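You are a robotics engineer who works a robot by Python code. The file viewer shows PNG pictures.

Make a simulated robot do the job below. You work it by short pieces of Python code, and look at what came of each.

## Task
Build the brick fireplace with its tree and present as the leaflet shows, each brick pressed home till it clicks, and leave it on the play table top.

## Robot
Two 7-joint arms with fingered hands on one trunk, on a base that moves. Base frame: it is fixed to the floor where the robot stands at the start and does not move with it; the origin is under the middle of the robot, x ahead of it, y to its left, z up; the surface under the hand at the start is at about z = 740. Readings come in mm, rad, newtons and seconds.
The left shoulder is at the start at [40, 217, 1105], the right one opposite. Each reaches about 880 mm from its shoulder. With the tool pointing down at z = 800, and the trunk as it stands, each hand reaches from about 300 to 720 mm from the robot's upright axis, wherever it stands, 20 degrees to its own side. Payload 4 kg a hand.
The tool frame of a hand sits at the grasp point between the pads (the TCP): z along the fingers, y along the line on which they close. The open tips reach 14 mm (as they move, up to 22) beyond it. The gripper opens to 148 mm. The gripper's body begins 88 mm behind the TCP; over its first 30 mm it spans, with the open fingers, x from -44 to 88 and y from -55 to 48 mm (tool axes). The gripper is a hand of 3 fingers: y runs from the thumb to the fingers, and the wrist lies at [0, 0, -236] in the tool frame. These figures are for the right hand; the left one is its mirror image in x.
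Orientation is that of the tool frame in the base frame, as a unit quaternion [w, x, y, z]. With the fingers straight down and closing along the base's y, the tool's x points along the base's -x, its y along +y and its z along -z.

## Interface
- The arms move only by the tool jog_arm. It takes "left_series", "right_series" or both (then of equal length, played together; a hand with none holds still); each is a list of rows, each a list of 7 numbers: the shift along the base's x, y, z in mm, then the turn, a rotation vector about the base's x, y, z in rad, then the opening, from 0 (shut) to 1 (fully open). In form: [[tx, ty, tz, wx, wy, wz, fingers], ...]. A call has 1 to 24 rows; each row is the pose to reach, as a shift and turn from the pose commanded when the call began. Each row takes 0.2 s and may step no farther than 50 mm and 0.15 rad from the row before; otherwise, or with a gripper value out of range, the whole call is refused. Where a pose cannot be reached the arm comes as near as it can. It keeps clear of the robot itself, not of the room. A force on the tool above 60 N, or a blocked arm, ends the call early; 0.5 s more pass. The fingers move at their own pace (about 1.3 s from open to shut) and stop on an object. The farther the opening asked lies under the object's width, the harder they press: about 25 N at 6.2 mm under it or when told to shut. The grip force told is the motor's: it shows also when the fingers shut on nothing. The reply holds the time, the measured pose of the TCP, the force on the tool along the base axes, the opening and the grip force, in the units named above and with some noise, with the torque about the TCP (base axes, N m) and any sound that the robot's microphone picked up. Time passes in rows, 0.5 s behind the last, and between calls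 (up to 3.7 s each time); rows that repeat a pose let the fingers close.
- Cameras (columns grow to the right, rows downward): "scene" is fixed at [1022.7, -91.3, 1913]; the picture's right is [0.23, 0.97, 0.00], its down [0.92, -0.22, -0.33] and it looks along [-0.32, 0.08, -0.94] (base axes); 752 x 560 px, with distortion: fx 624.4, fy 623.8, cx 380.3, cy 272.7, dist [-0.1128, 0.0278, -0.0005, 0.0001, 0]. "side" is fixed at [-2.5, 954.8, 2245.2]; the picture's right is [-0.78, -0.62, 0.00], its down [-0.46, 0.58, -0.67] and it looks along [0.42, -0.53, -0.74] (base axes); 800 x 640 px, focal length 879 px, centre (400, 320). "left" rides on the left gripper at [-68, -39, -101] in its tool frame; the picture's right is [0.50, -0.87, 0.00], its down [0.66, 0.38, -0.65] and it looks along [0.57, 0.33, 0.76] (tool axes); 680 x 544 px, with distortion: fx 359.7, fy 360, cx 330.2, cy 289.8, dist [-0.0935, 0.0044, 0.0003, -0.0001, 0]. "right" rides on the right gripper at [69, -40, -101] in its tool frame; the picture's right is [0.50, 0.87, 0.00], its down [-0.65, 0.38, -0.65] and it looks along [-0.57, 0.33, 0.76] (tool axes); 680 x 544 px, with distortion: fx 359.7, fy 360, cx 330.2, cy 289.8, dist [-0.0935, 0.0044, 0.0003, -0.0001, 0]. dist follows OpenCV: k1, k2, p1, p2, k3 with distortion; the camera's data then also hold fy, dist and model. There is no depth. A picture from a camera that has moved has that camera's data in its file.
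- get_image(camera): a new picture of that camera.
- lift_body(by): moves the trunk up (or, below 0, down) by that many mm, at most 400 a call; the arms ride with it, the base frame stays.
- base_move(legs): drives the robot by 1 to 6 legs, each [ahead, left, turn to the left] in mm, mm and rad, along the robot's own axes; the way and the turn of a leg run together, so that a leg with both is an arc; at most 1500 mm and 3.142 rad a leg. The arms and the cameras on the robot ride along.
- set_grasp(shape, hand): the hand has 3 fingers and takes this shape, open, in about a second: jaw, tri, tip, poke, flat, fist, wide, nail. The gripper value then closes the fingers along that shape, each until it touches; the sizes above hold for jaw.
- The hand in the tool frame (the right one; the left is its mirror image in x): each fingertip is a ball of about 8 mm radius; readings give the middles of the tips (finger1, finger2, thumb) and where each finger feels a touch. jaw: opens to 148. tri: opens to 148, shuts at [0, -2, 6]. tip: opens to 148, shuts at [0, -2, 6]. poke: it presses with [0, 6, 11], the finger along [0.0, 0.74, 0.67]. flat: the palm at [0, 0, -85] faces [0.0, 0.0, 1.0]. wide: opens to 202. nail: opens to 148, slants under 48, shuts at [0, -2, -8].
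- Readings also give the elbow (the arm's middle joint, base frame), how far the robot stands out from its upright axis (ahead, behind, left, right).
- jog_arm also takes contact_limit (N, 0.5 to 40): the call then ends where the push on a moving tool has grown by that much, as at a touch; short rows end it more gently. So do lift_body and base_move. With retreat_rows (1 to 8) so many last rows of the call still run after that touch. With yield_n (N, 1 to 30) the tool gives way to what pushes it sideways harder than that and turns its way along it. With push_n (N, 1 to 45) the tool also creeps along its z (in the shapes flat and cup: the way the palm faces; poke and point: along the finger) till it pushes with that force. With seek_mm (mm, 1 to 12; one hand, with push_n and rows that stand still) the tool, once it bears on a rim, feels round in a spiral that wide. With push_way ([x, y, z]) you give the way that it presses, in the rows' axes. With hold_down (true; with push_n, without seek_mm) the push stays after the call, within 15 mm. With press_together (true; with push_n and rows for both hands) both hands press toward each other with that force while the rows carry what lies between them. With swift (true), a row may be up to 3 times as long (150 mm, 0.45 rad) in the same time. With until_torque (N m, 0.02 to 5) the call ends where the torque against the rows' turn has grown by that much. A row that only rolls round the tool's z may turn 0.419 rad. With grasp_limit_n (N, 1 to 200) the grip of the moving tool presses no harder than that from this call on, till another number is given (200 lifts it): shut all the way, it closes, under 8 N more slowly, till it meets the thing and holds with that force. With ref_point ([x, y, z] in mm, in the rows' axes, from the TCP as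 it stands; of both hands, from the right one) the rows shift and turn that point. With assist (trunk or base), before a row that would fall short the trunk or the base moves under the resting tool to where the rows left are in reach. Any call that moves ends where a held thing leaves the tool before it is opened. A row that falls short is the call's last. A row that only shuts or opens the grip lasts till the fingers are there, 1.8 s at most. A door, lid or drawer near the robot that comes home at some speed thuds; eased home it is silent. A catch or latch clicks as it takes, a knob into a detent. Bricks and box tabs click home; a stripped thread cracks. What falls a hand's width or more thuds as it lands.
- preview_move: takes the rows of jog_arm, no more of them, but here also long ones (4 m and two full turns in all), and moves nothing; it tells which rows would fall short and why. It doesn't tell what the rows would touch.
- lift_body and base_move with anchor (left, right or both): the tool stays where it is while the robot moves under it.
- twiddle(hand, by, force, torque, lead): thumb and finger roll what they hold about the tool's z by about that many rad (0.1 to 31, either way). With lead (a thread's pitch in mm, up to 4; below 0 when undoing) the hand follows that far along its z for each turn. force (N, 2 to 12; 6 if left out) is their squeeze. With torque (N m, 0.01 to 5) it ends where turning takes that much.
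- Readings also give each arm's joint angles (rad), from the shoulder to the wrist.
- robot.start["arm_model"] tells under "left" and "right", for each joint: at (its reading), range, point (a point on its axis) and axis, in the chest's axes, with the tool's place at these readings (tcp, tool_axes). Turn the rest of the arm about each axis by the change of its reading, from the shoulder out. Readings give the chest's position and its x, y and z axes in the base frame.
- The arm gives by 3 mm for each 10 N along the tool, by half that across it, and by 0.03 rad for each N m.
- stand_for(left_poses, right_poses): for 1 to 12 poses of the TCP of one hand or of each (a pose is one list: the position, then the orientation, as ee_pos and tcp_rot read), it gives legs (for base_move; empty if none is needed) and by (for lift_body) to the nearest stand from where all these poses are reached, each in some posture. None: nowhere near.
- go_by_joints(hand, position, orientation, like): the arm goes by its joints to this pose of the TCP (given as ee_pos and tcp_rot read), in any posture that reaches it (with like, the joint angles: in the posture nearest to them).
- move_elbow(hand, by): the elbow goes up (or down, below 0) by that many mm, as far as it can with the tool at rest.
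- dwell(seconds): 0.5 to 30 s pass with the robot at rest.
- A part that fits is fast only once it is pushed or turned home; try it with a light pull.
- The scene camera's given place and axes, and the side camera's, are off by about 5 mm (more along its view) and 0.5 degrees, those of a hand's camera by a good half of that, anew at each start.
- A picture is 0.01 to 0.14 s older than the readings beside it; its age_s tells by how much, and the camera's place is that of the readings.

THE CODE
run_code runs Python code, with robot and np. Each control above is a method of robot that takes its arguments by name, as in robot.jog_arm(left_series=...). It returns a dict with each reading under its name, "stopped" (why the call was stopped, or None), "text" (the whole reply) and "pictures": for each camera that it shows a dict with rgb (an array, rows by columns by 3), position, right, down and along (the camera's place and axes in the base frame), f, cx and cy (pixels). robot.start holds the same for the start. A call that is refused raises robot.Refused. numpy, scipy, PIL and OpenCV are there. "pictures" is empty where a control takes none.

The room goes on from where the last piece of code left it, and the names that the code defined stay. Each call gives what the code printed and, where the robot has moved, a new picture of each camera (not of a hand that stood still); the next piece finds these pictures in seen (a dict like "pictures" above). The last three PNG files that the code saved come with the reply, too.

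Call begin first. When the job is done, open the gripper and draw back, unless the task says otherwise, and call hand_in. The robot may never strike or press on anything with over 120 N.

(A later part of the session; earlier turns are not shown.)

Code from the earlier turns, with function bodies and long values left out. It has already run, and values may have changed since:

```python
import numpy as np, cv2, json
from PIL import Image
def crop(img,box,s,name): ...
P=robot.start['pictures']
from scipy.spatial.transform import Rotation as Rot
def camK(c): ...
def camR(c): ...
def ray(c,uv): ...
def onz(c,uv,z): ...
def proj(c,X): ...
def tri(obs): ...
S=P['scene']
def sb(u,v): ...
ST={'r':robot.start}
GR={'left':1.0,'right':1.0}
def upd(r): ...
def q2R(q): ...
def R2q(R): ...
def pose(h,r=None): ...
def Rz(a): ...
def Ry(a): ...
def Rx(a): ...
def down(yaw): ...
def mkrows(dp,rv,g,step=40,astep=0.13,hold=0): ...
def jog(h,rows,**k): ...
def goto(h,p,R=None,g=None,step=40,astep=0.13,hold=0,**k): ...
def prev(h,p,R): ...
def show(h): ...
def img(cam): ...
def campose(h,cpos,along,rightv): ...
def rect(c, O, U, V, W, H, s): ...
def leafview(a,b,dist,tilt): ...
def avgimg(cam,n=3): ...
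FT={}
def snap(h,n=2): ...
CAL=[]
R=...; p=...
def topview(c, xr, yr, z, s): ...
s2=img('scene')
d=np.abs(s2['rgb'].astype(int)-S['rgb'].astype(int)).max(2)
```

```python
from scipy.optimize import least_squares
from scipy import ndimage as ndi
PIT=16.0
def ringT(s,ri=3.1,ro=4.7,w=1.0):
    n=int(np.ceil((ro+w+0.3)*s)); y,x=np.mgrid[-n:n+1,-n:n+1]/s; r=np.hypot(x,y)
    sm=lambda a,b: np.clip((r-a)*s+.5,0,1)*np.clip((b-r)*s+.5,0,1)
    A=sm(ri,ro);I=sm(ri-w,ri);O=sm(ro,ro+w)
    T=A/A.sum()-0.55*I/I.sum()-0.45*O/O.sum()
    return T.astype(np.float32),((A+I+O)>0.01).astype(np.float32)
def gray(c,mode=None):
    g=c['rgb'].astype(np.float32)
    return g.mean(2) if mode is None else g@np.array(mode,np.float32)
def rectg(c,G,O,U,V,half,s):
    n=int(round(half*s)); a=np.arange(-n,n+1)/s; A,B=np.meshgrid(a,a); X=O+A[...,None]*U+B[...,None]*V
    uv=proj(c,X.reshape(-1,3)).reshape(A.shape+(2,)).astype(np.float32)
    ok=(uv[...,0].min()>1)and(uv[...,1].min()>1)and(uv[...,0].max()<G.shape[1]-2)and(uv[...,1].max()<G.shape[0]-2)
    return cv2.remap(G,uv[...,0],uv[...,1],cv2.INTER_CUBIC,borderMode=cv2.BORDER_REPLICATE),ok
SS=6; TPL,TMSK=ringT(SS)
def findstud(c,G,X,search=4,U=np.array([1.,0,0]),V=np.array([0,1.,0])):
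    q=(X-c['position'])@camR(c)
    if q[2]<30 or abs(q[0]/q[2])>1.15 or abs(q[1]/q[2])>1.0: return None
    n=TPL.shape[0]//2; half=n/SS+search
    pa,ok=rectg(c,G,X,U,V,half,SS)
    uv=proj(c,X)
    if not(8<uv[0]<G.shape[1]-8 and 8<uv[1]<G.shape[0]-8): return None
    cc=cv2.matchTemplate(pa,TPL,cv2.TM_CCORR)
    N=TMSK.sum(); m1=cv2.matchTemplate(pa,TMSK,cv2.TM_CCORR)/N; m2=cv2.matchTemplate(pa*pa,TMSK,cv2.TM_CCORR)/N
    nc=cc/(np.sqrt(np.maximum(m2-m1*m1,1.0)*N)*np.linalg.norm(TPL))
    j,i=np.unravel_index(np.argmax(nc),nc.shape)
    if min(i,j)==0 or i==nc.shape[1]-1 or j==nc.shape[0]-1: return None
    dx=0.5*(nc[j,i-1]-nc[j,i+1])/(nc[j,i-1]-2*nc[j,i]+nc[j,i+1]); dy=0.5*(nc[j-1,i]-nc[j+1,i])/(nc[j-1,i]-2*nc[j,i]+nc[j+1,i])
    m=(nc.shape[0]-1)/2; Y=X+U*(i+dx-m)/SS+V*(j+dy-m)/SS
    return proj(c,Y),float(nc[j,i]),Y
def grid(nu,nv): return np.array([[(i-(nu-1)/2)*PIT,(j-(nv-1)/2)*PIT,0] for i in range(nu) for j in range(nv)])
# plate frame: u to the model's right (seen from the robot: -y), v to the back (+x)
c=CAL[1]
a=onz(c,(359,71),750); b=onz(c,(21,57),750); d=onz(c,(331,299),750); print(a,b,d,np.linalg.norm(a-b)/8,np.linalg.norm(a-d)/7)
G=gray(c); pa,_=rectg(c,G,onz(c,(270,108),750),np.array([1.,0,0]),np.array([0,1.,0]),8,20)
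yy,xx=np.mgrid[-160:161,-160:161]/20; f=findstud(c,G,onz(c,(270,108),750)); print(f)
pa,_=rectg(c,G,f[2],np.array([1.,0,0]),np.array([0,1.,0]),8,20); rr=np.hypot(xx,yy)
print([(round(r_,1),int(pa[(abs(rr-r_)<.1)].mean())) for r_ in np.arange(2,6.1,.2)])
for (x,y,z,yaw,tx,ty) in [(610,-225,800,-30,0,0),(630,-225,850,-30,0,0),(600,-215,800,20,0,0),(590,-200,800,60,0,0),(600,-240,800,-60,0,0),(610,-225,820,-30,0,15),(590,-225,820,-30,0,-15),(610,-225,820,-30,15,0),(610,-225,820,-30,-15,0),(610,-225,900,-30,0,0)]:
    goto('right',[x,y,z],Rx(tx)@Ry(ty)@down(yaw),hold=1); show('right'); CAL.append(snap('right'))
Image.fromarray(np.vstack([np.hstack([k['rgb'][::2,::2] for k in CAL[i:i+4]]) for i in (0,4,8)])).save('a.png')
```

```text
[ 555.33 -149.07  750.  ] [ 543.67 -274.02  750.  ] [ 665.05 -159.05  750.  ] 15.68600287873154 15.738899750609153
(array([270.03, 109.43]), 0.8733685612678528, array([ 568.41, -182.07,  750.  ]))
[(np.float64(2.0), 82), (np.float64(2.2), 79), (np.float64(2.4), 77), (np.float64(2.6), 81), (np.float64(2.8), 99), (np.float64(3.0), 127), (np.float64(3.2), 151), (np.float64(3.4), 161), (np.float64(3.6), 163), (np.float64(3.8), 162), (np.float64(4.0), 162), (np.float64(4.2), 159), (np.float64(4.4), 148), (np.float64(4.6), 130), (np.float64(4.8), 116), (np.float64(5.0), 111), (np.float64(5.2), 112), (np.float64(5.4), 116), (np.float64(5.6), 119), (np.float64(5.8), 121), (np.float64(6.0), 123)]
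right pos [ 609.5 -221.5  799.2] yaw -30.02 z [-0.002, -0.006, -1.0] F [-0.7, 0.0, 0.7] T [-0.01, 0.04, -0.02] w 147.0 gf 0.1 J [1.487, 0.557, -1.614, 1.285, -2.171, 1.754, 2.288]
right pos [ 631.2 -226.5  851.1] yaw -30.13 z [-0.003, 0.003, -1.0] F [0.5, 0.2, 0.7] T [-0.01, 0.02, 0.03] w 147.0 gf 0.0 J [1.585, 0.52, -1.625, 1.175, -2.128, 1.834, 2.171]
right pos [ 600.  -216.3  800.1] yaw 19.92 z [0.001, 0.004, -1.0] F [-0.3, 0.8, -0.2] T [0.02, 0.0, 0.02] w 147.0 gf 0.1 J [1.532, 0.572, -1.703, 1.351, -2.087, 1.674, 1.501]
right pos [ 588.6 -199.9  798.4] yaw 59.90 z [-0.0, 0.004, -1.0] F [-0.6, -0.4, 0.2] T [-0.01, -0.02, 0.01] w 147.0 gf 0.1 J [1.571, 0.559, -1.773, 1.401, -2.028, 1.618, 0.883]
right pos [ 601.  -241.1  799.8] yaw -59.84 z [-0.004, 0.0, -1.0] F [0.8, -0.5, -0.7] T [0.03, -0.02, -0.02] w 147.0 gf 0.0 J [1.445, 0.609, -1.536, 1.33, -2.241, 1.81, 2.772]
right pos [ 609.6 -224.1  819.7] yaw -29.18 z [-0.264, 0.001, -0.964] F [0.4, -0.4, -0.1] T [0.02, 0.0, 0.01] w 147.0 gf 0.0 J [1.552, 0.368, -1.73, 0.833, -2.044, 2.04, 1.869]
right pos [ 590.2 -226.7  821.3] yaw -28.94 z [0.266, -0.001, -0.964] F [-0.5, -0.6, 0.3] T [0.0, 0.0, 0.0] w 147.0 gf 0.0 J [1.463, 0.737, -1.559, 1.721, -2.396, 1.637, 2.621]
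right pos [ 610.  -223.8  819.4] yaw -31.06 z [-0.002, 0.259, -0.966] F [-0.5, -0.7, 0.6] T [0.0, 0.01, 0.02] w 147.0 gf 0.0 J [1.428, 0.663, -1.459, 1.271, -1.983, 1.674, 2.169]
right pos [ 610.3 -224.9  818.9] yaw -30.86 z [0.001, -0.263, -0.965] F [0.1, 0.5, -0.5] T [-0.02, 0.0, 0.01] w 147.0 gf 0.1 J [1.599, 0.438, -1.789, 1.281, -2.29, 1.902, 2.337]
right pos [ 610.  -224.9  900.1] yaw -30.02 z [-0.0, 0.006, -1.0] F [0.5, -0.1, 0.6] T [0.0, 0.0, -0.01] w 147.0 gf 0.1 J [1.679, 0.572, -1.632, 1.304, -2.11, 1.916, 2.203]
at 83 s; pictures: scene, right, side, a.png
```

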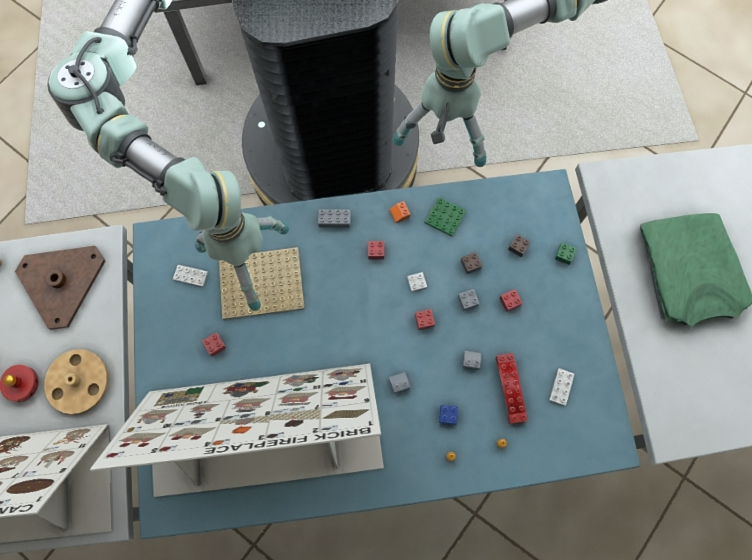

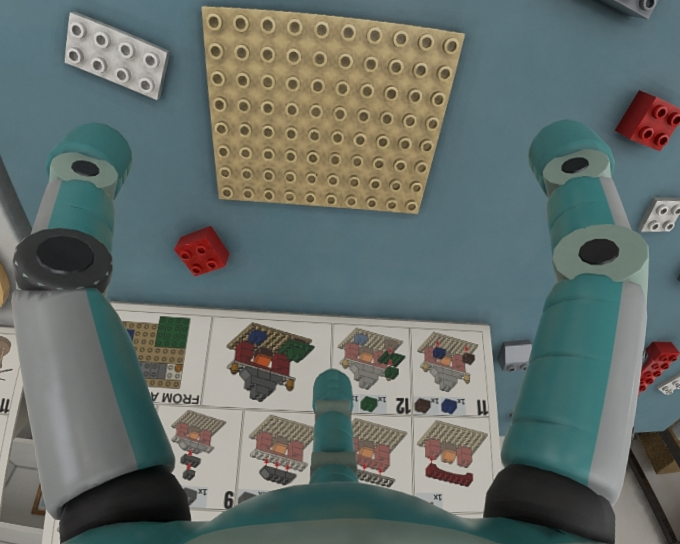

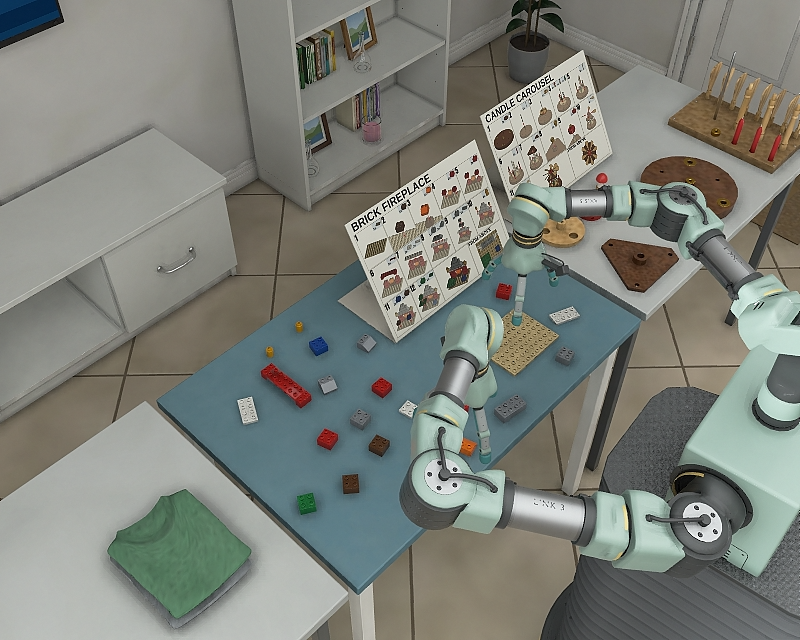

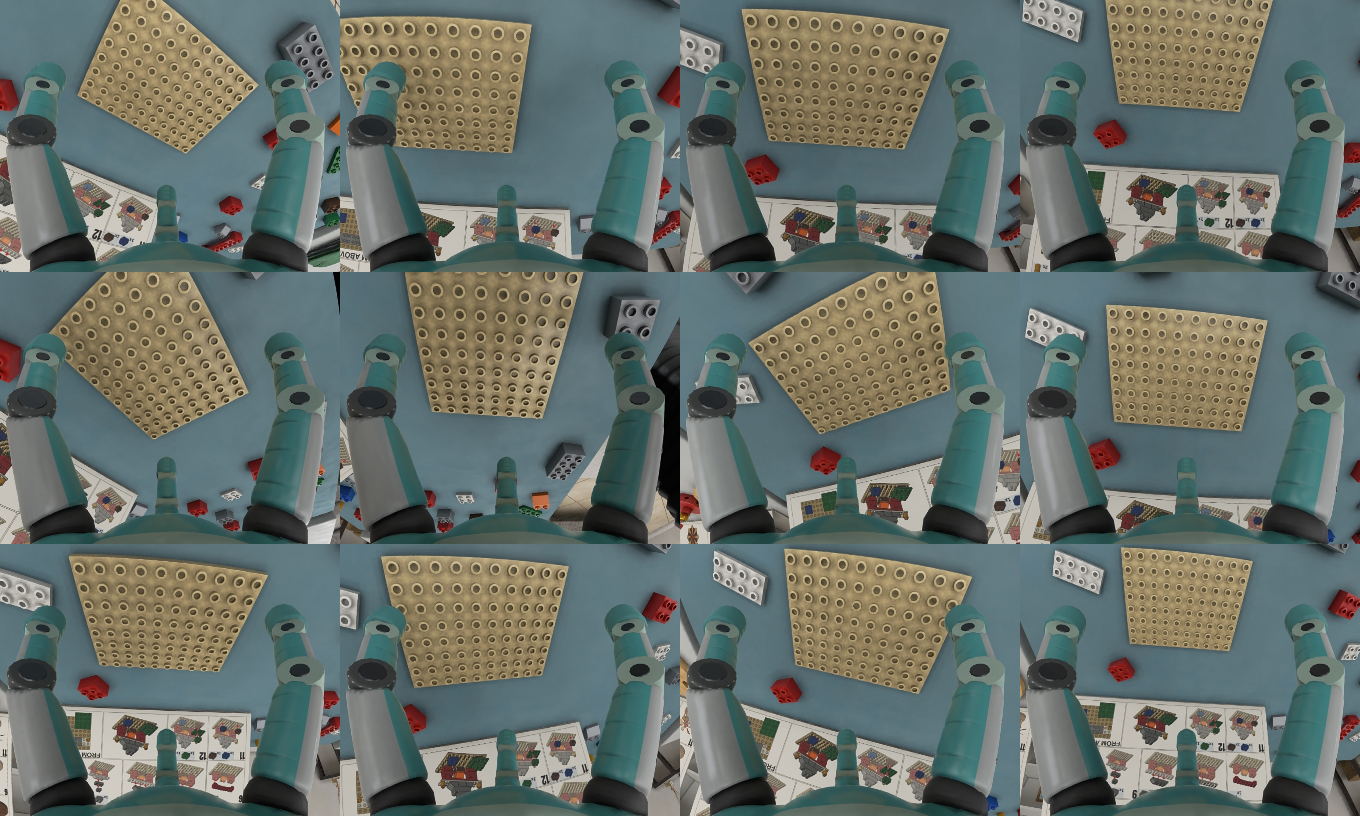

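```python
TPL,TMSK=ringT(SS,3.0,4.65)
def withpose(c,Rc,pc):
    d=dict(c); d['position']=np.array(pc,float); d['right'],d['down'],d['along']=Rc[:,0],Rc[:,1],Rc[:,2]; return d
def pnp(c,X,uv):
    R0_=camR(c); p0=np.array(c['position'])
    def f(x): return (proj(withpose(c,Rot.from_rotvec(x[3:]).as_matrix()@R0_,p0+x[:3]),X)-uv).ravel()
    s=least_squares(f,np.zeros(6),loss='soft_l1',f_scale=0.4,x_scale=[1,1,1,.01,.01,.01])
    return withpose(c,Rot.from_rotvec(s.x[3:]).as_matrix()@R0_,p0+s.x[:3]),s.fun.reshape(-1,2)
def gridfit(c,Xs,thr=0.6,iters=(6,2.5,1.5)):
    G=gray(c); cc=c
    for se in iters:
        F=[(X,findstud(cc,G,X,se)) for X in Xs]; F=[(X,f) for X,f in F if f is not None and f[1]>thr]
        X=np.array([a for a,b in F]); uv=np.array([b[0] for a,b in F])
        cc,res=pnp(cc,X,uv)
    k=np.linalg.norm(res,axis=1)<1.2; cc,res=pnp(cc,X[k],uv[k])
    return cc,X[k],uv[k],res
PY=-95.3
corner=np.array([555.3,-149.1,747.5]); Rp=Rz(PY)
PC=corner+Rp@np.array([4.5*16,3.5*16,0]); print(PC)
Xs=PC+grid(10,8)@Rp.T
OBS=[]
for c in CAL[1:]:
    cc,X,uv,res=gridfit(c,Xs); OBS.append((c,cc,X,uv))
    print(len(X),'rms %.2f'%res.std(),'cam: true-given',cc['position']-c['position'],'rot',np.degrees(Rot.from_matrix(camR(c).T@camR(cc)).as_rotvec()),' mount by TCP',c['tR'].T@(cc['position']-c['tp']), 'given',c['tR'].T@(c['position']-c['tp']))
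```

```text
[ 604.41 -225.96  747.5 ]
64 rms 0.08 cam: true-given [-1.05 -1.06 -1.52] rot [-0.31  0.17  0.38]  mount by TCP [  68.42  -39.79 -101.47] given [  68.04  -38.34 -102.98]
80 rms 0.07 cam: true-given [-0.69  0.4  -1.41] rot [-0.34  0.28  0.3 ]  mount by TCP [  67.27  -40.59 -101.16] given [  66.47  -40.59 -102.57]
71 rms 0.05 cam: true-given [-0.57 -1.66 -0.72] rot [-0.43  0.23  0.26]  mount by TCP [  68.9   -40.06 -100.12] given [  69.25  -38.34 -100.83]
74 rms 0.05 cam: true-given [ 0.5  -0.27 -0.74] rot [-0.4   0.2   0.44]  mount by TCP [  68.26  -40.51 -100.09] given [  68.64  -40.08 -100.83]
65 rms 0.06 cam: true-given [ 2.54 -2.03 -1.72] rot [-0.35  0.22  0.26]  mount by TCP [  68.21  -43.6  -100.85] given [  67.72  -40.38 -102.55]
78 rms 0.07 cam: true-given [-1.04  1.06 -0.66] rot [-0.3   0.27  0.35]  mount by TCP [  69.56  -39.14 -101.13] given [  68.13  -38.78 -101.79]
80 rms 0.07 cam: true-given [-0.64 -0.34 -1.48] rot [-0.36  0.27  0.37]  mount by TCP [  67.87  -38.94 -101.43] given [  67.85  -38.53 -103.03]
80 rms 0.07 cam: true-given [-1.17 -0.91 -1.35] rot [-0.31  0.17  0.42]  mount by TCP [  70.23  -39.86 -100.71] given [  69.4   -38.33 -101.7 ]
79 rms 0.07 cam: true-given [-0.6  -0.86 -1.04] rot [-0.32  0.19  0.41]  mount by TCP [  68.44  -41.06 -101.35] given [  68.47  -39.8  -102.14]
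79 rms 0.07 cam: true-given [ 1.07 -0.61 -1.14] rot [-0.37  0.36  0.39]  mount by TCP [  69.52  -38.94 -101.71] given [  70.59  -39.23 -102.98]
80 rms 0.06 cam: true-given [-0.83 -1.21 -0.53] rot [-0.41  0.13  0.4 ]  mount by TCP [  68.24  -40.55 -100.65] given [  68.12  -39.08 -101.17]
at 83 s; pictures: none, as the robot has not moved
```

```python
Rm_nom=np.mean([o[0]['tR'].T@camR(o[0]) for o in OBS],0); u_,s_,v_=np.linalg.svd(Rm_nom); Rm_nom=u_@v_
pm_nom=np.array([69,-40,-101.])
def f(x):
    Rm=Rm_nom@Rot.from_rotvec(x[3:6]).as_matrix(); Rw=Rot.from_rotvec(x[9:12]).as_matrix(); out=[]
    for c,cc,X,uv in OBS:
        Rt=camR(c)@Rm_nom.T
        pt=(c['tp']+c['position']-Rt@pm_nom)/2
        pc=PC+x[6:9]+Rw@(cc['position']-PC)*(1+x[12]); Rc=Rw@camR(cc)
        out+=list((pt+Rt@x[:3]-pc)/0.7)+list(Rot.from_matrix((Rt@Rm).T@Rc).as_rotvec()/0.001)
    out+=list((x[:3]-pm_nom)/2.5)+[x[12]/0.01]
    return np.array(out)
x0=np.zeros(13);x0[:3]=pm_nom
s=least_squares(f,x0); cov=np.linalg.inv(s.jac.T@s.jac)
print(s.x[:3],np.degrees(s.x[3:6]),s.x[6:9],np.degrees(s.x[9:12]),s.x[12]*100,'\nsd',np.sqrt(np.diag(cov))[[0,1,2,6,7,8]],np.sqrt(cov[12,12])*100); print(s.fun[:66].reshape(-1,6).std(0))
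MNT={'right':(s.x[:3].copy(),Rm_nom@Rot.from_rotvec(s.x[3:6]).as_matrix(),Rm_nom,pm_nom)}
PC=PC+s.x[6:9]; PY=PY+np.degrees(s.x[11]); Rp=Rz(PY); Xs=PC+grid(10,8)@Rp.T; print(PC,PY)
def fixcam(c,h):
    pm,Rm,Rn,pn=MNT[h]; Rt=camR(c)@Rn.T; pt=(c['tp']+c['position']-Rt@pn)/2
    d=withpose(c,Rt@Rm,pt+Rt@pm); d['h']=h; return d
def tcp_of(c):
    pm,Rm,Rn,pn=MNT[c['h']]; Rt=camR(c)@Rm.T; return c['position']-Rt@pm,Rt
def yawof(R): return np.degrees(np.arctan2(-R[0,1],R[1,1]))
goto('right',[610,-225,790],down(-30),hold=1)
def vis():
    cc,X,uv,res=gridfit(fixcam(snap('right',1),'right'),Xs,iters=(4,1.5)); return tcp_of(cc)
p0,Ra=vis()
for d in [(0,0,0),(0,0,0),(1,0,0),(1,0,0),(-1,0,0),(-1,0,0),(0,1,0),(0,1,0),(0,-0.5,0),(0,-0.5,0),(0.3,0,0),(0.3,0,0),(0,0,-10),(0,0,10),(0,0,-10),(0,0,10),(5,0,0),(-5,0,0)]:
    jog('right',[[*d,0,0,0,1.0]]*2); p1,Rb=vis()
    print(d,'moved',p1-p0,'rot',np.degrees(Rot.from_matrix(Rb@Ra.T).as_rotvec()),'reading-vis',pose('right')[0]-p1); p0,Ra=p1,Rb
```

```text
[  69.9   -41.51 -102.79] [-0.34  0.19  0.34] [-1.53 -0.65  2.53] [-0.05  0.01 -0.  ] -0.09072881364141536 
sd [0.49 0.45 1.25 0.43 0.43 1.23] 0.4869920514125743
[0.52 0.6  0.41 0.69 1.06 0.97]
[ 602.88 -226.61  750.03] -95.3047367962597
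(0, 0, 0) moved [0.02 0.04 0.04] rot [-0.    0.02 -0.01] reading-vis [ 0.27 -0.85 -1.43]
(0, 0, 0) moved [-0.05  0.07 -0.05] rot [ 0.   -0.01  0.01] reading-vis [ 0.32 -0.81 -1.48]
(1, 0, 0) moved [ 0.81 -0.45  0.42] rot [-0.01  0.01 -0.  ] reading-vis [-0.29 -0.87 -0.91]
(1, 0, 0) moved [0.55 0.24 0.25] rot [ 0.   -0.02  0.01] reading-vis [ 0.66 -0.8  -0.86]
(-1, 0, 0) moved [-0.49 -0.4  -0.55] rot [-0.01 -0.   -0.01] reading-vis [-0.45 -0.5   0.09]
(-1, 0, 0) moved [-1.32  0.56  0.12] rot [ 0.01  0.01 -0.03] reading-vis [-0.24 -0.66 -0.93]
(0, 1, 0) moved [-0.33  1.29  0.34] rot [-0.01  0.01  0.01] reading-vis [-1.51 -0.25 -0.67]
(0, 1, 0) moved [0.05 0.1  0.12] rot [ 0.01 -0.    0.02] reading-vis [-1.46 -0.25 -0.69]
(0, -0.5, 0) moved [ 0.    0.01 -0.04] rot [-0.    0.01  0.  ] reading-vis [-1.46 -0.26 -0.65]
(0, -0.5, 0) moved [-0.02 -0.04 -0.03] rot [ 0. -0. -0.] reading-vis [-1.53 -0.22 -0.62]
(0.3, 0, 0) moved [ 1.01 -0.45  0.26] rot [ 0.01 -0.    0.01] reading-vis [-0.14  1.03 -0.77]
(0.3, 0, 0) moved [-0.06  0.25  0.06] rot [-0.01 -0.    0.  ] reading-vis [-0.09  0.98 -0.84]
(0, 0, -10) moved [ -0.22  -1.14 -10.11] rot [ 0.01  0.01 -0.01] reading-vis [-0.96  0.42  0.18]
(0, 0, 10) moved [ 0.3   0.15 11.03] rot [-0.02 -0.06 -0.03] reading-vis [-0.26  0.37 -0.05]
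(0, 0, -10) moved [ -0.09   0.94 -10.63] rot [0.02 0.09 0.01] reading-vis [-0.37 -0.38 -1.12]
(0, 0, 10) moved [0.15 0.1  9.85] rot [-0.03 -0.08  0.  ] reading-vis [-0.12 -1.28 -1.07]
(5, 0, 0) moved [4.89 0.55 0.1 ] rot [0.01 0.09 0.01] reading-vis [-1.31 -0.33 -0.57]
(-5, 0, 0) moved [-5.25 -0.13 -0.47] rot [ 0.02 -0.05 -0.02] reading-vis [-0.36 -0.6  -0.2 ]
at 96 s; pictures: scene, right, side
```

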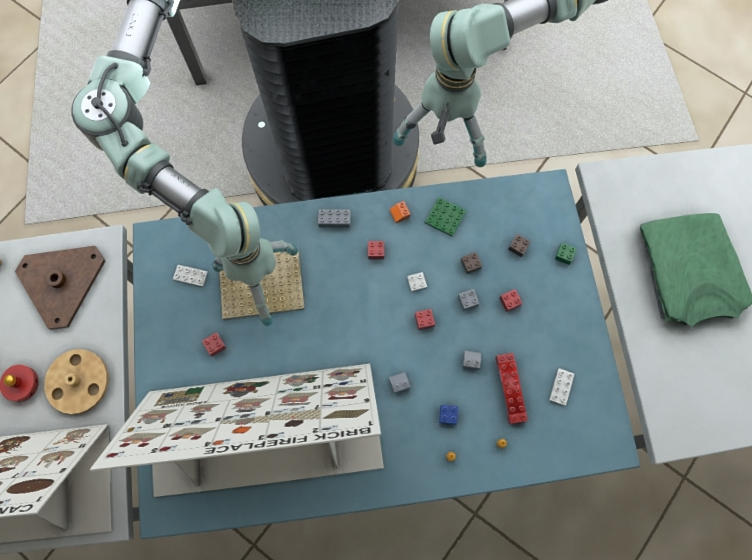

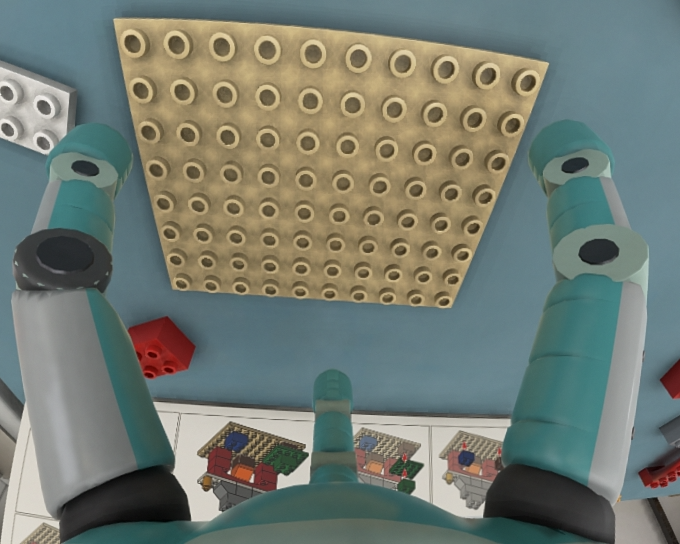

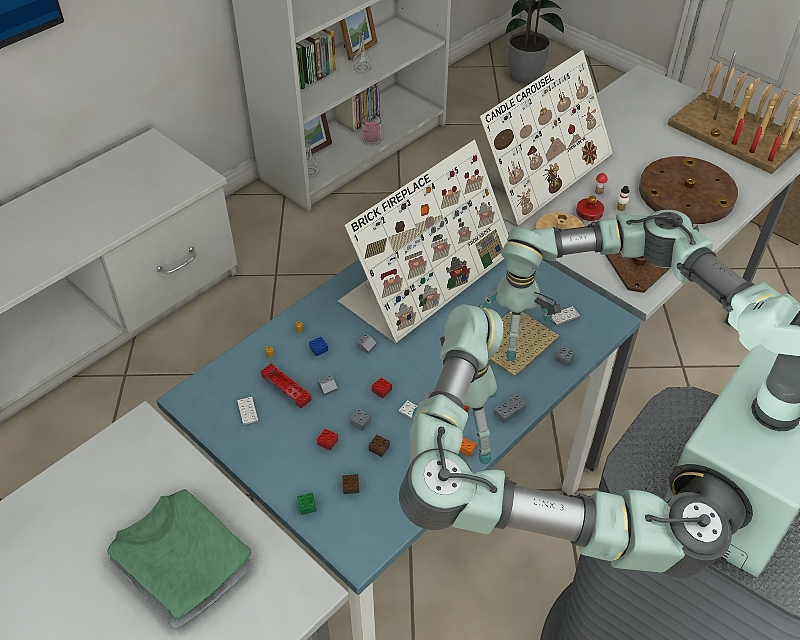

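```python
crop(P['scene']['rgb'],(220,0,440,220),3,'a.png')
crop(P['side']['rgb'],(540,340,800,640),2.5,'b.png')
for c,pts in [(P['right'],[(490,15),(560,55),(670,98)]),(P['left'],[(520,112),(675,195)])]:
    for uv in pts:
        v=ray(c,uv)[0]; p_=c['position']; print(uv,[ (y,round(p_[0]+v[0]/v[1]*(y-p_[1]))) for y in (-100,-60,60,100)], 'slope',v)
for nm,pp in dict(c1=(998,140,765),c2=(998,45,765),w=(927,279,755),blue=(924,60,760)).items():
    r=robot.stand_for(left_poses=[[*pp,*R2q(down(0))]]); print(nm,r['text'])
r=robot.stand_for(left_poses=[[927,279,755,*R2q(down(0))],[924,60,760,*R2q(down(0))],[603,-227,765,*R2q(down(0))],[603,-227,900,*R2q(down(0))]]); print(r['text'])
```

```text
(490, 15) [(-100, 248), (-60, 228), (60, 165), (100, 144)] slope [-0.16  0.31 -0.94]
(560, 55) [(-100, 281), (-60, 265), (60, 219), (100, 203)] slope [-0.18  0.47 -0.87]
(670, 98) [(-100, 284), (-60, 269), (60, 225), (100, 210)] slope [-0.24  0.65 -0.72]
(520, 112) [(-100, 233), (-60, 291), (60, 462), (100, 520)] slope [-0.4  -0.28 -0.87]
(675, 195) [(-100, 269), (-60, 320), (60, 472), (100, 523)] slope [-0.61 -0.48 -0.64]
c1 legs: [[300.0, 150.0, 0.0], [0.0, 0.0, -1.571]]
by: -200.0
c2 legs: [[300.0, 150.0, 0.0], [0.0, 0.0, -1.571]]
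by: -200.0
w legs: [[225.0, 75.0, 0.0], [0.0, 0.0, -1.047]]
by: -200.0
blue legs: [[225.0, 0.0, 0.0], [0.0, 0.0, -1.047]]
by: -200.0
legs: [[225.0, 75.0, 0.0], [0.0, 0.0, -1.047]]
by: -200.0
at 96 s; pictures: scene, side, a.png, b.png
```

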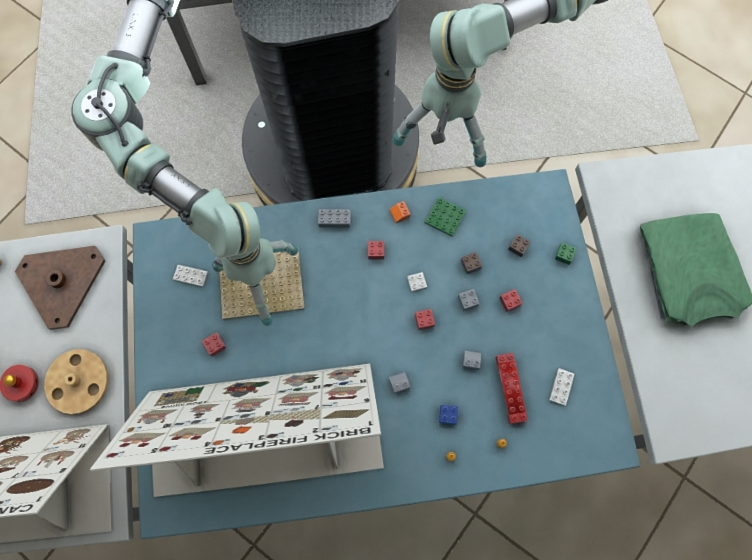

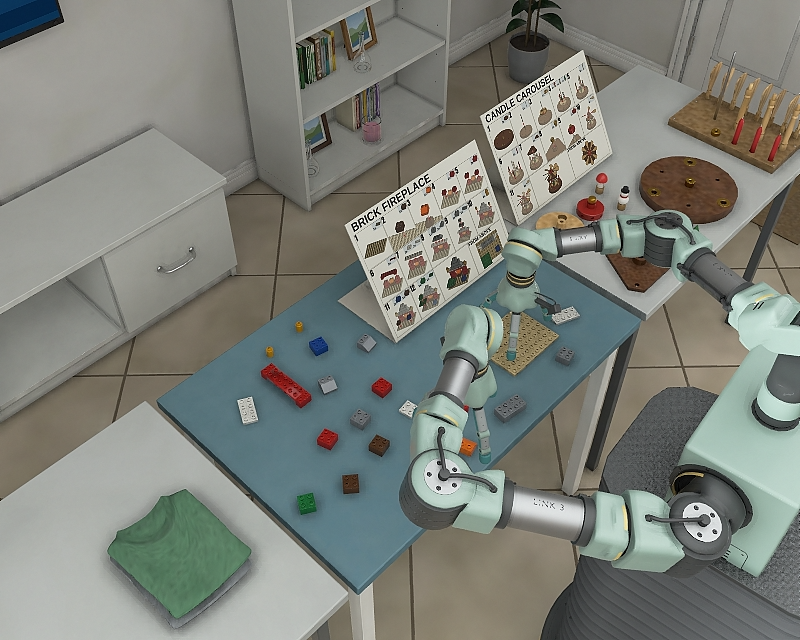

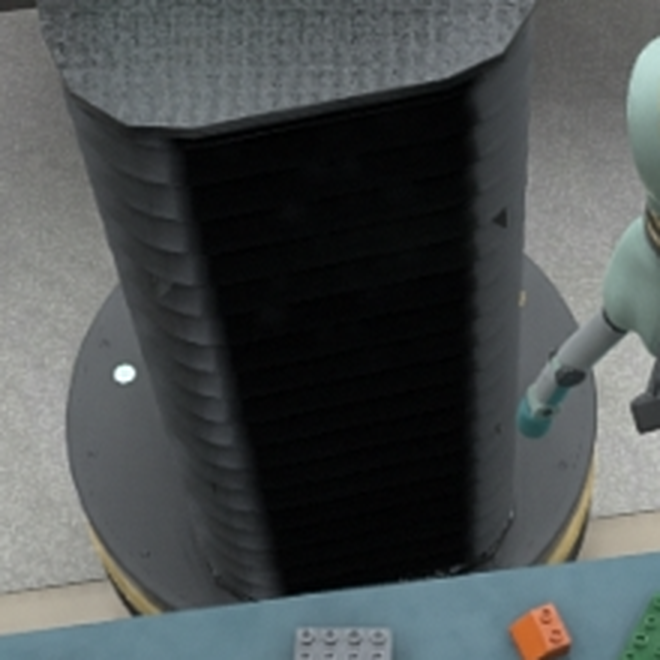

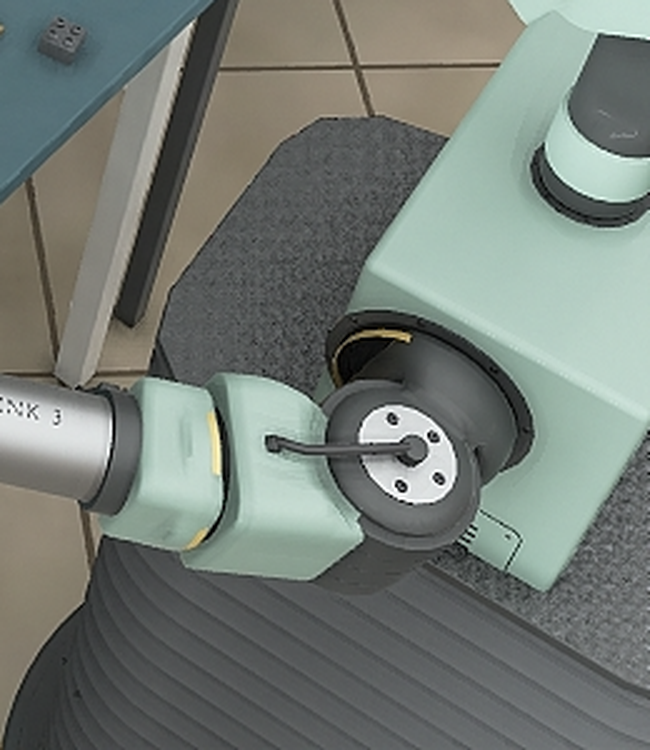

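```python
CC=[]
for c in CAL[1:]:
    cc,X,uv,res=gridfit(fixcam(c,'right'),Xs); CC.append(cc)
def tristud(cs,X0,mode=None,thr=0.6):
    X=np.array(X0,float)
    for se in (4,2):
        ob=[]
        for c in cs:
            f=findstud(c,gray(c,mode),X,se)
            if f and f[1]>thr: ob.append((c,f[0]))
        X,res=tri(ob)
    return X,len(ob),np.abs(res).max()
c=CC[-1]
for uv in [(77,28),(101,39),(126,48),(151,59),(74,56),(122,75)]: print('white',tristud(CC,onz(c,uv,750)))
crop(c['rgb'],(160,210,250,290),8,'a.png')
for uv in [(185,249),(201,251),(193,269),(210,262)]:
    try: print('red',tristud(CC,onz(c,uv,762.8),mode=(1,0,0),thr=0.45))
    except Exception as e: print(e)
def drawpoly(im,c,X,col,s,off=(0,0),closed=True):
    X=np.array(X,float); 
    if closed: X=np.vstack([X,X[:1]])
    Y=np.vstack([np.linspace(X[i],X[i+1],8) for i in range(len(X)-1)])
    uv=((proj(c,Y)-off+0.5)*s-0.5); cv2.polylines(im,[np.round(uv*16).astype(np.int32)],False,col,1,cv2.LINE_AA,4)
c=CC[7]; s_=5; box=(120,10,330,270)
im=np.array(Image.fromarray(c['rgb']).crop(box).resize(((box[2]-box[0])*s_,(box[3]-box[1])*s_),Image.BICUBIC))
for dz,col in [(-4.5,(255,0,0)),(-4.5-6.4,(0,255,0))]:
    drawpoly(im,c,PC+np.array([[-80,-64,dz],[80,-64,dz],[80,64,dz],[-80,64,dz]])@Rp.T,col,s_,box[:2])
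th=np.linspace(0,2*np.pi,24)
for X in Xs[::3]:
    drawpoly(im,c,X+np.c_[4.7*np.cos(th),4.7*np.sin(th),0*th-4.5],(255,0,0),s_,box[:2])
Image.fromarray(im).save('b.png')
```

```text
white (array([ 538.11, -380.03,  749.71]), 3, np.float64(0.0))
white (array([ 545.21, -365.56,  750.  ]), 4, np.float64(0.1))
white (array([ 552.32, -351.36,  749.9 ]), 6, np.float64(0.1))
white (array([ 559.42, -337.04,  750.  ]), 7, np.float64(0.2))
white (array([ 552.43, -387.16,  749.78]), 4, np.float64(0.1))
white (array([ 566.64, -358.53,  749.88]), 5, np.float64(0.1))
Singular matrix
red (array([ 696.1 , -330.05,  762.96]), 7, np.float64(0.2))
red (array([ 716.7 , -339.49,  762.96]), 7, np.float64(0.2))
red (array([ 711.27, -324.61,  762.86]), 8, np.float64(0.2))
at 96 s; pictures: a.png, b.png
```

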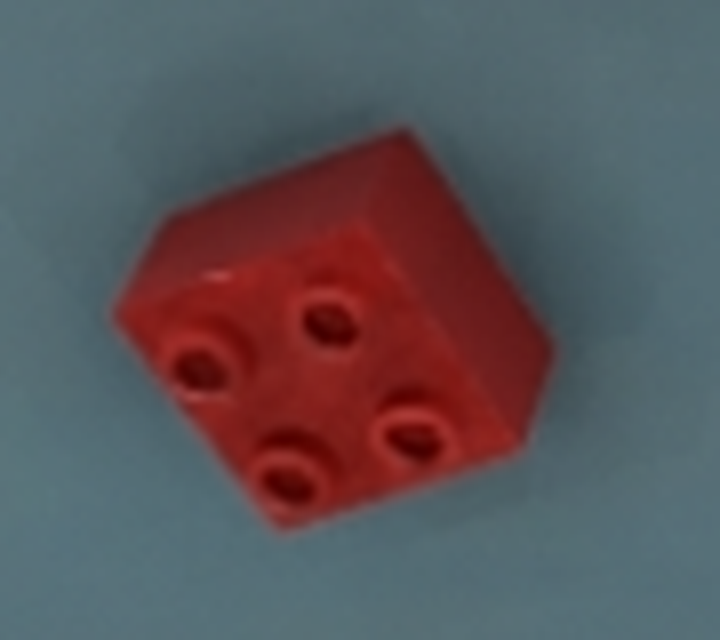

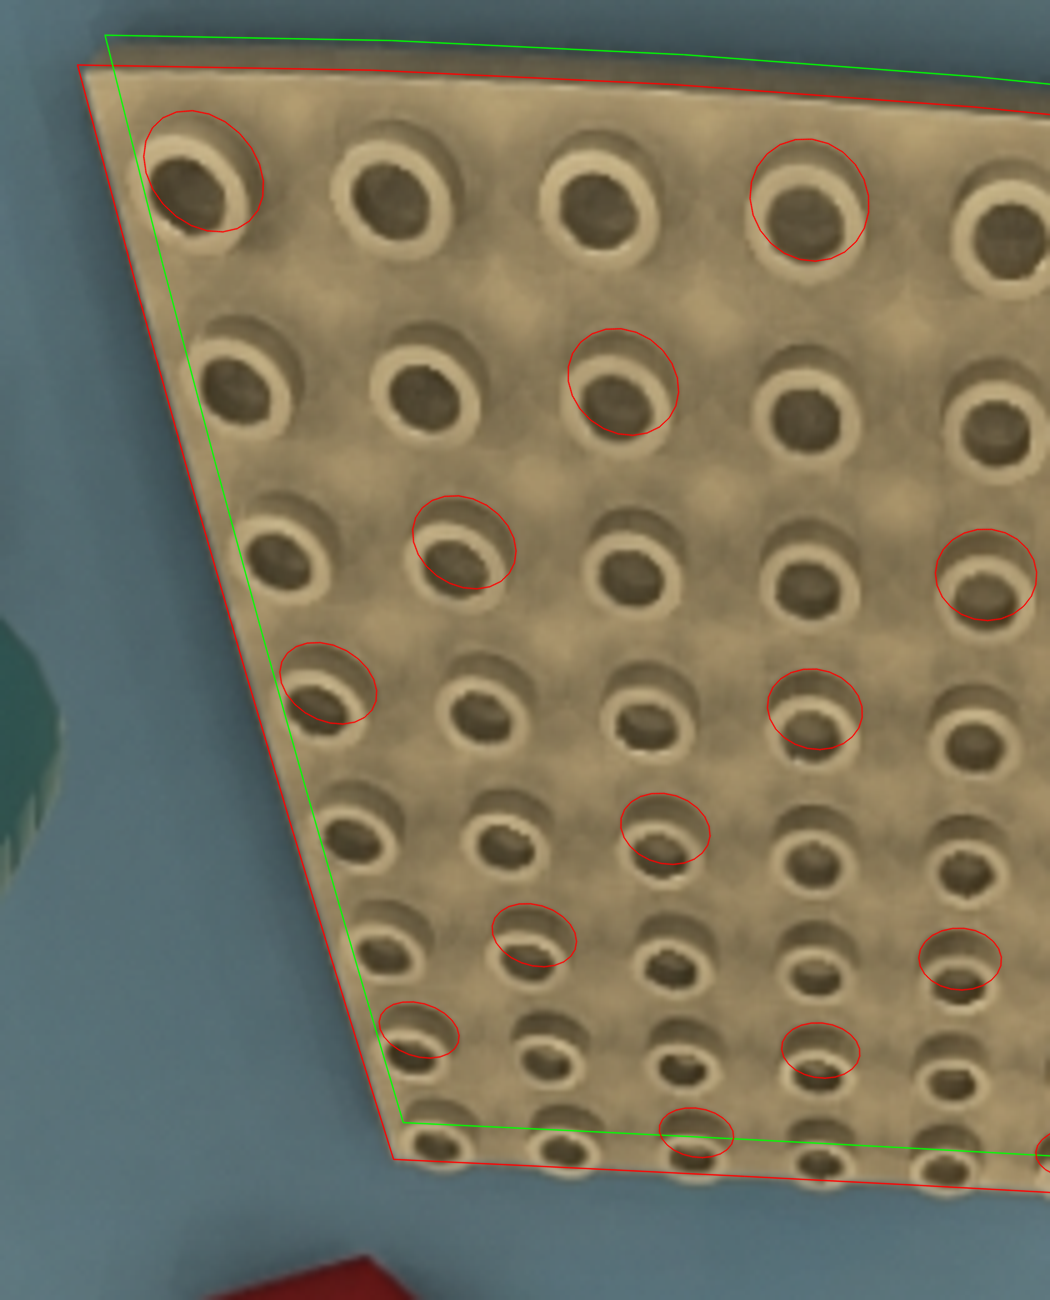

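```python
ZT=739.15
goto('right',[400,-380,1020],down(-10)); show('right')
r=upd(robot.base_move(legs=[[120,-150,0]])); print(r['stopped'],r['robot x, y, heading']); show('left'); show('right')
print([l for l in r['text'].split('\n') if 'allow' in l])
for yaw in (-180,-150,-90,0,90,150,179): print(yaw,prev('left',[620,-220,810],down(yaw))[:160].replace('\n',' '))
```

```text
right pos [ 401.4 -382.  1020.3] yaw -9.87 z [-0.004, 0.004, -1.0] F [0.5, 0.5, 0.8] T [0.0, -0.04, -0.02] w 147.0 gf 0.1 J [2.108, 1.225, -1.7, 1.984, -2.101, 2.306, 1.688]
None [119.8, -151.4, -0.002]
left pos [599.8  10.5 966.7] yaw -0.11 z [0.002, 0.004, -1.0] F [-0.1, -0.4, -0.2] T [-0.01, -0.04, -0.03] w 148.0 gf 0.0 J [1.817, 0.648, -1.567, 1.881, -2.035, 2.028, -1.005]
right pos [ 521.1 -531.4 1020. ] yaw -9.87 z [-0.004, 0.004, -1.0] F [0.4, 0.3, -0.7] T [0.0, 0.02, 0.0] w 147.0 gf 0.1 J [2.108, 1.225, -1.7, 1.988, -2.101, 2.306, 1.691]
[]
-180 left hand would fall short: row 13, 14, 15, 16 (row 13: joint 7 at its end (1 is at the shoulder); short by 17.0 mm and 0.192 rad; another posture of the arm re
-150 left hand would fall short: row 13, 14 (row 13: joint 7 at its end (1 is at the shoulder); short by 7.0 mm and 0.07 rad; another posture of the arm reaches the 
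-90 every row is in reach left fingertips at the last pose, as now bent (base frame): [[659.0, -290.0, 803.0], [659.0, -148.0, 803.0], [536.0, -220.0, 803.0]]
0 every row is in reach left fingertips at the last pose, as now bent (base frame): [[689.0, -178.0, 803.0], [547.0, -179.0, 803.0], [618.0, -301.0, 803.0]]
90 every row is in reach left fingertips at the last pose, as now bent (base frame): [[577.0, -149.0, 803.0], [577.0, -291.0, 803.0], [700.0, -219.0, 803.0]]
150 every row is in reach left fingertips at the last pose, as now bent (base frame): [[536.0, -220.0, 803.0], [659.0, -290.0, 803.0], [659.0, -148.0, 803.0]]
179 every row is in reach left fingertips at the last pose, as now bent (base frame): [[547.0, -259.0, 803.0], [689.0, -261.0, 803.0], [619.0, -137.0, 803.0]]
at 101 s; pictures: scene, right, left, side
```

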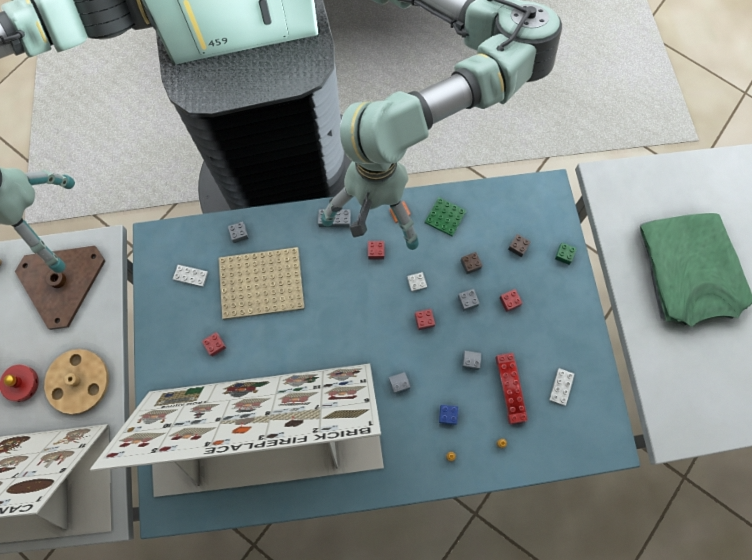

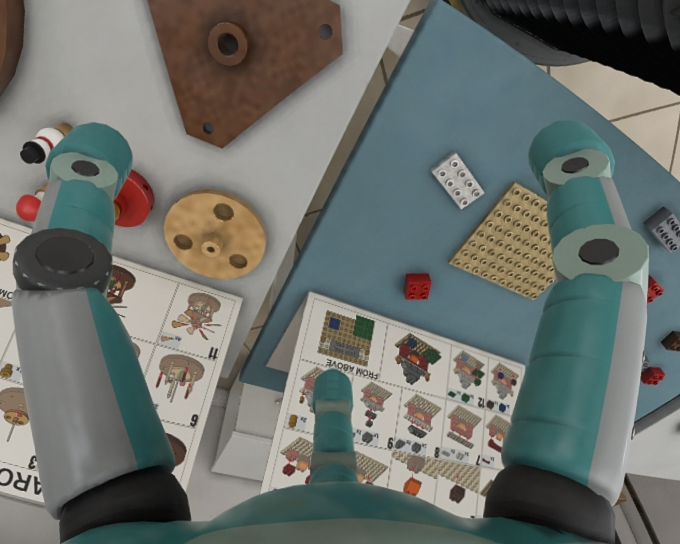

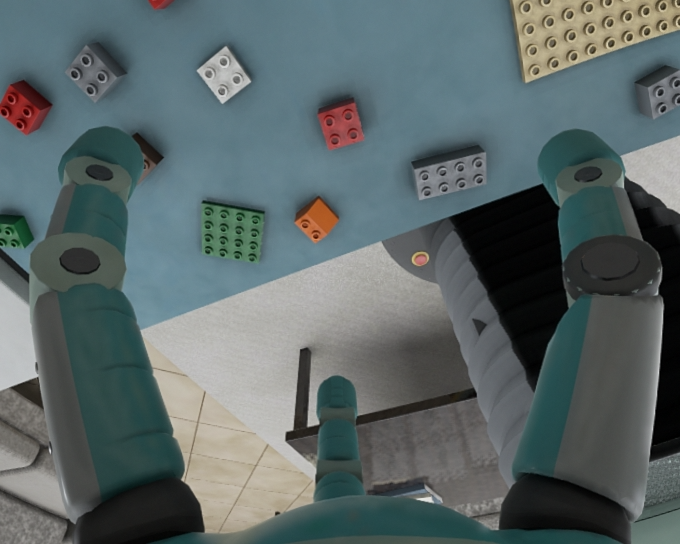

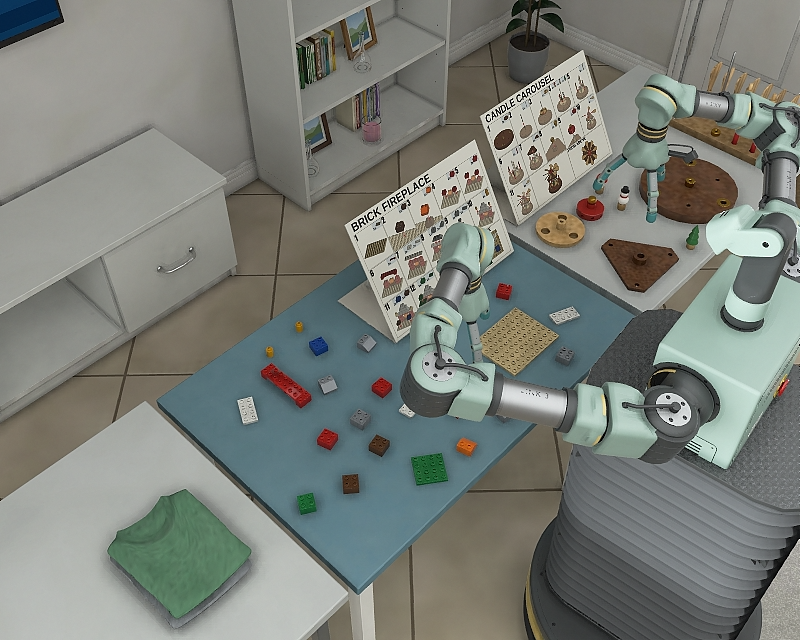

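```python
YR={'left':(-150,210),'right':(-80,280)}
def wrapyaw(h,y):
    lo=YR[h][0]; return (y-lo)%360+lo
def go(h,p,R,g=None,hold=1,step=40,**k):
    # like goto, but turns the way that the wrist allows
    p=np.array(p,float)
    for it in range(3):
        p0,Rc=pose(h); y0=wrapyaw(h,yawof(Rc)); y1=wrapyaw(h,yawof(R))
        if abs(y1-y0)<150: break
        r=goto(h,(p0+p)/2,Rz((y0-y1)/2)@R,g,step=step)
        if r['stopped']: return r
    return goto(h,p,R,g,hold=hold,step=step,**k)
CALL=[]
for (x,y,z,yaw,tx,ty) in [(605,-225,850,0,0,0),(605,-225,800,-45,0,0),(605,-225,790,-95,0,0),(605,-225,820,-95,15,0),(605,-225,820,-95,0,-15),(600,-225,800,30,0,0),(600,-225,800,85,0,0),(600,-225,820,130,-12,0),(600,-225,820,130,0,12),(610,-225,795,175,0,0),(610,-225,870,175,0,0)]:
    go('left',[x,y,z],Rx(tx)@Ry(ty)@down(yaw)); CALL.append(snap('left',1)); print(yaw,ST['r']['left_joint angles'],ST['r']['trunk travel left (down, up)'])
OBSL=[]
for c in CALL:
    cc,X,uv,res=gridfit(c,Xs,iters=(6,4,2,1.5)); OBSL.append((c,cc,X,uv))
    print(len(X),'rms %.2f'%res.std(),'cam: true-given',cc['position']-c['position'],'rot',np.degrees(Rot.from_matrix(camR(c).T@camR(cc)).as_rotvec()),' mount by TCP',c['tR'].T@(cc['position']-c['tp']), 'given',c['tR'].T@(c['position']-c['tp']))
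```

```text
0 [1.576, 0.042, -1.606, 1.515, -2.175, 1.861, -0.689] [-274.0, 231.0]
-45 [1.548, 0.024, -1.73, 1.489, -2.107, 1.689, -1.401] [-274.0, 231.0]
-95 [1.597, 0.016, -1.836, 1.485, -1.993, 1.553, -2.217] [-270.0, 236.0]
-95 [1.723, -0.175, -1.944, 1.304, -1.915, 1.78, -2.367] [-270.0, 236.0]
-95 [1.688, 0.019, -1.869, 1.728, -2.243, 1.553, -1.922] [-270.0, 236.0]
30 [1.407, 0.038, -1.539, 1.506, -2.375, 1.93, -0.208] [-270.0, 236.0]
85 [1.349, 0.033, -1.452, 1.51, -2.506, 2.046, 0.681] [-270.0, 236.0]
130 [1.246, 0.138, -1.262, 1.635, -2.524, 1.998, 1.443] [-270.0, 236.0]
130 [1.375, -0.005, -1.395, 1.302, -2.379, 2.161, 1.239] [-270.0, 236.0]
175 [1.337, 0.024, -1.435, 1.461, -2.531, 2.054, 2.201] [-270.0, 236.0]
175 [1.471, 0.031, -1.388, 1.494, -2.45, 2.15, 2.18] [-270.0, 236.0]
79 rms 0.05 cam: true-given [ 4.07  3.73 -0.92] rot [ 0.25  0.23 -0.19]  mount by TCP [ -71.58  -36.56 -102.78] given [ -67.51  -40.29 -103.73]
78 rms 0.06 cam: true-given [ 3.72 -1.22  0.24] rot [ 0.21  0.06 -0.19]  mount by TCP [ -71.61  -36.97 -101.86] given [ -68.12  -38.74 -101.59]
76 rms 0.06 cam: true-given [ 2.02 -3.72  0.33] rot [ 0.24  0.34 -0.25]  mount by TCP [ -71.    -37.22 -103.17] given [ -67.45  -39.53 -102.83]
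74 rms 0.06 cam: true-given [ 3.81 -3.84 -0.83] rot [ 0.22  0.22 -0.12]  mount by TCP [ -72.08  -36.28 -101.59] given [ -68.52  -40.43 -101.42]
74 rms 0.05 cam: true-given [ 2.82 -3.88  1.4 ] rot [ 0.2   0.14 -0.23]  mount by TCP [ -71.63  -37.34 -101.24] given [ -68.04  -40.75 -100.61]
80 rms 0.07 cam: true-given [1.49 4.43 0.55] rot [ 0.17  0.11 -0.2 ]  mount by TCP [ -71.98  -37.12 -102.6 ] given [ -68.47  -40.21 -102.05]
78 rms 0.08 cam: true-given [-1.52  4.72  0.02] rot [ 0.23  0.24 -0.19]  mount by TCP [ -72.46  -37.82 -102.86] given [ -67.89  -39.73 -102.85]
76 rms 0.07 cam: true-given [-4.29  1.46  0.08] rot [ 0.12  0.24 -0.13]  mount by TCP [ -73.22  -38.04 -103.12] given [ -69.38  -40.42 -102.78]
80 rms 0.07 cam: true-given [-3.16  1.97  0.39] rot [ 0.09  0.26 -0.13]  mount by TCP [ -72.83  -38.09 -102.91] given [ -69.29  -39.29 -103.18]
76 rms 0.08 cam: true-given [-4.4  -1.14  1.06] rot [ 0.22  0.23 -0.19]  mount by TCP [ -71.88  -37.45 -102.24] given [ -67.59  -38.96 -101.17]
78 rms 0.07 cam: true-given [-2.93 -2.14 -0.48] rot [ 0.13  0.35 -0.18]  mount by TCP [ -72.2   -36.87 -103.04] given [ -69.47  -39.25 -103.54]
at 122 s; pictures: scene, left, side
```

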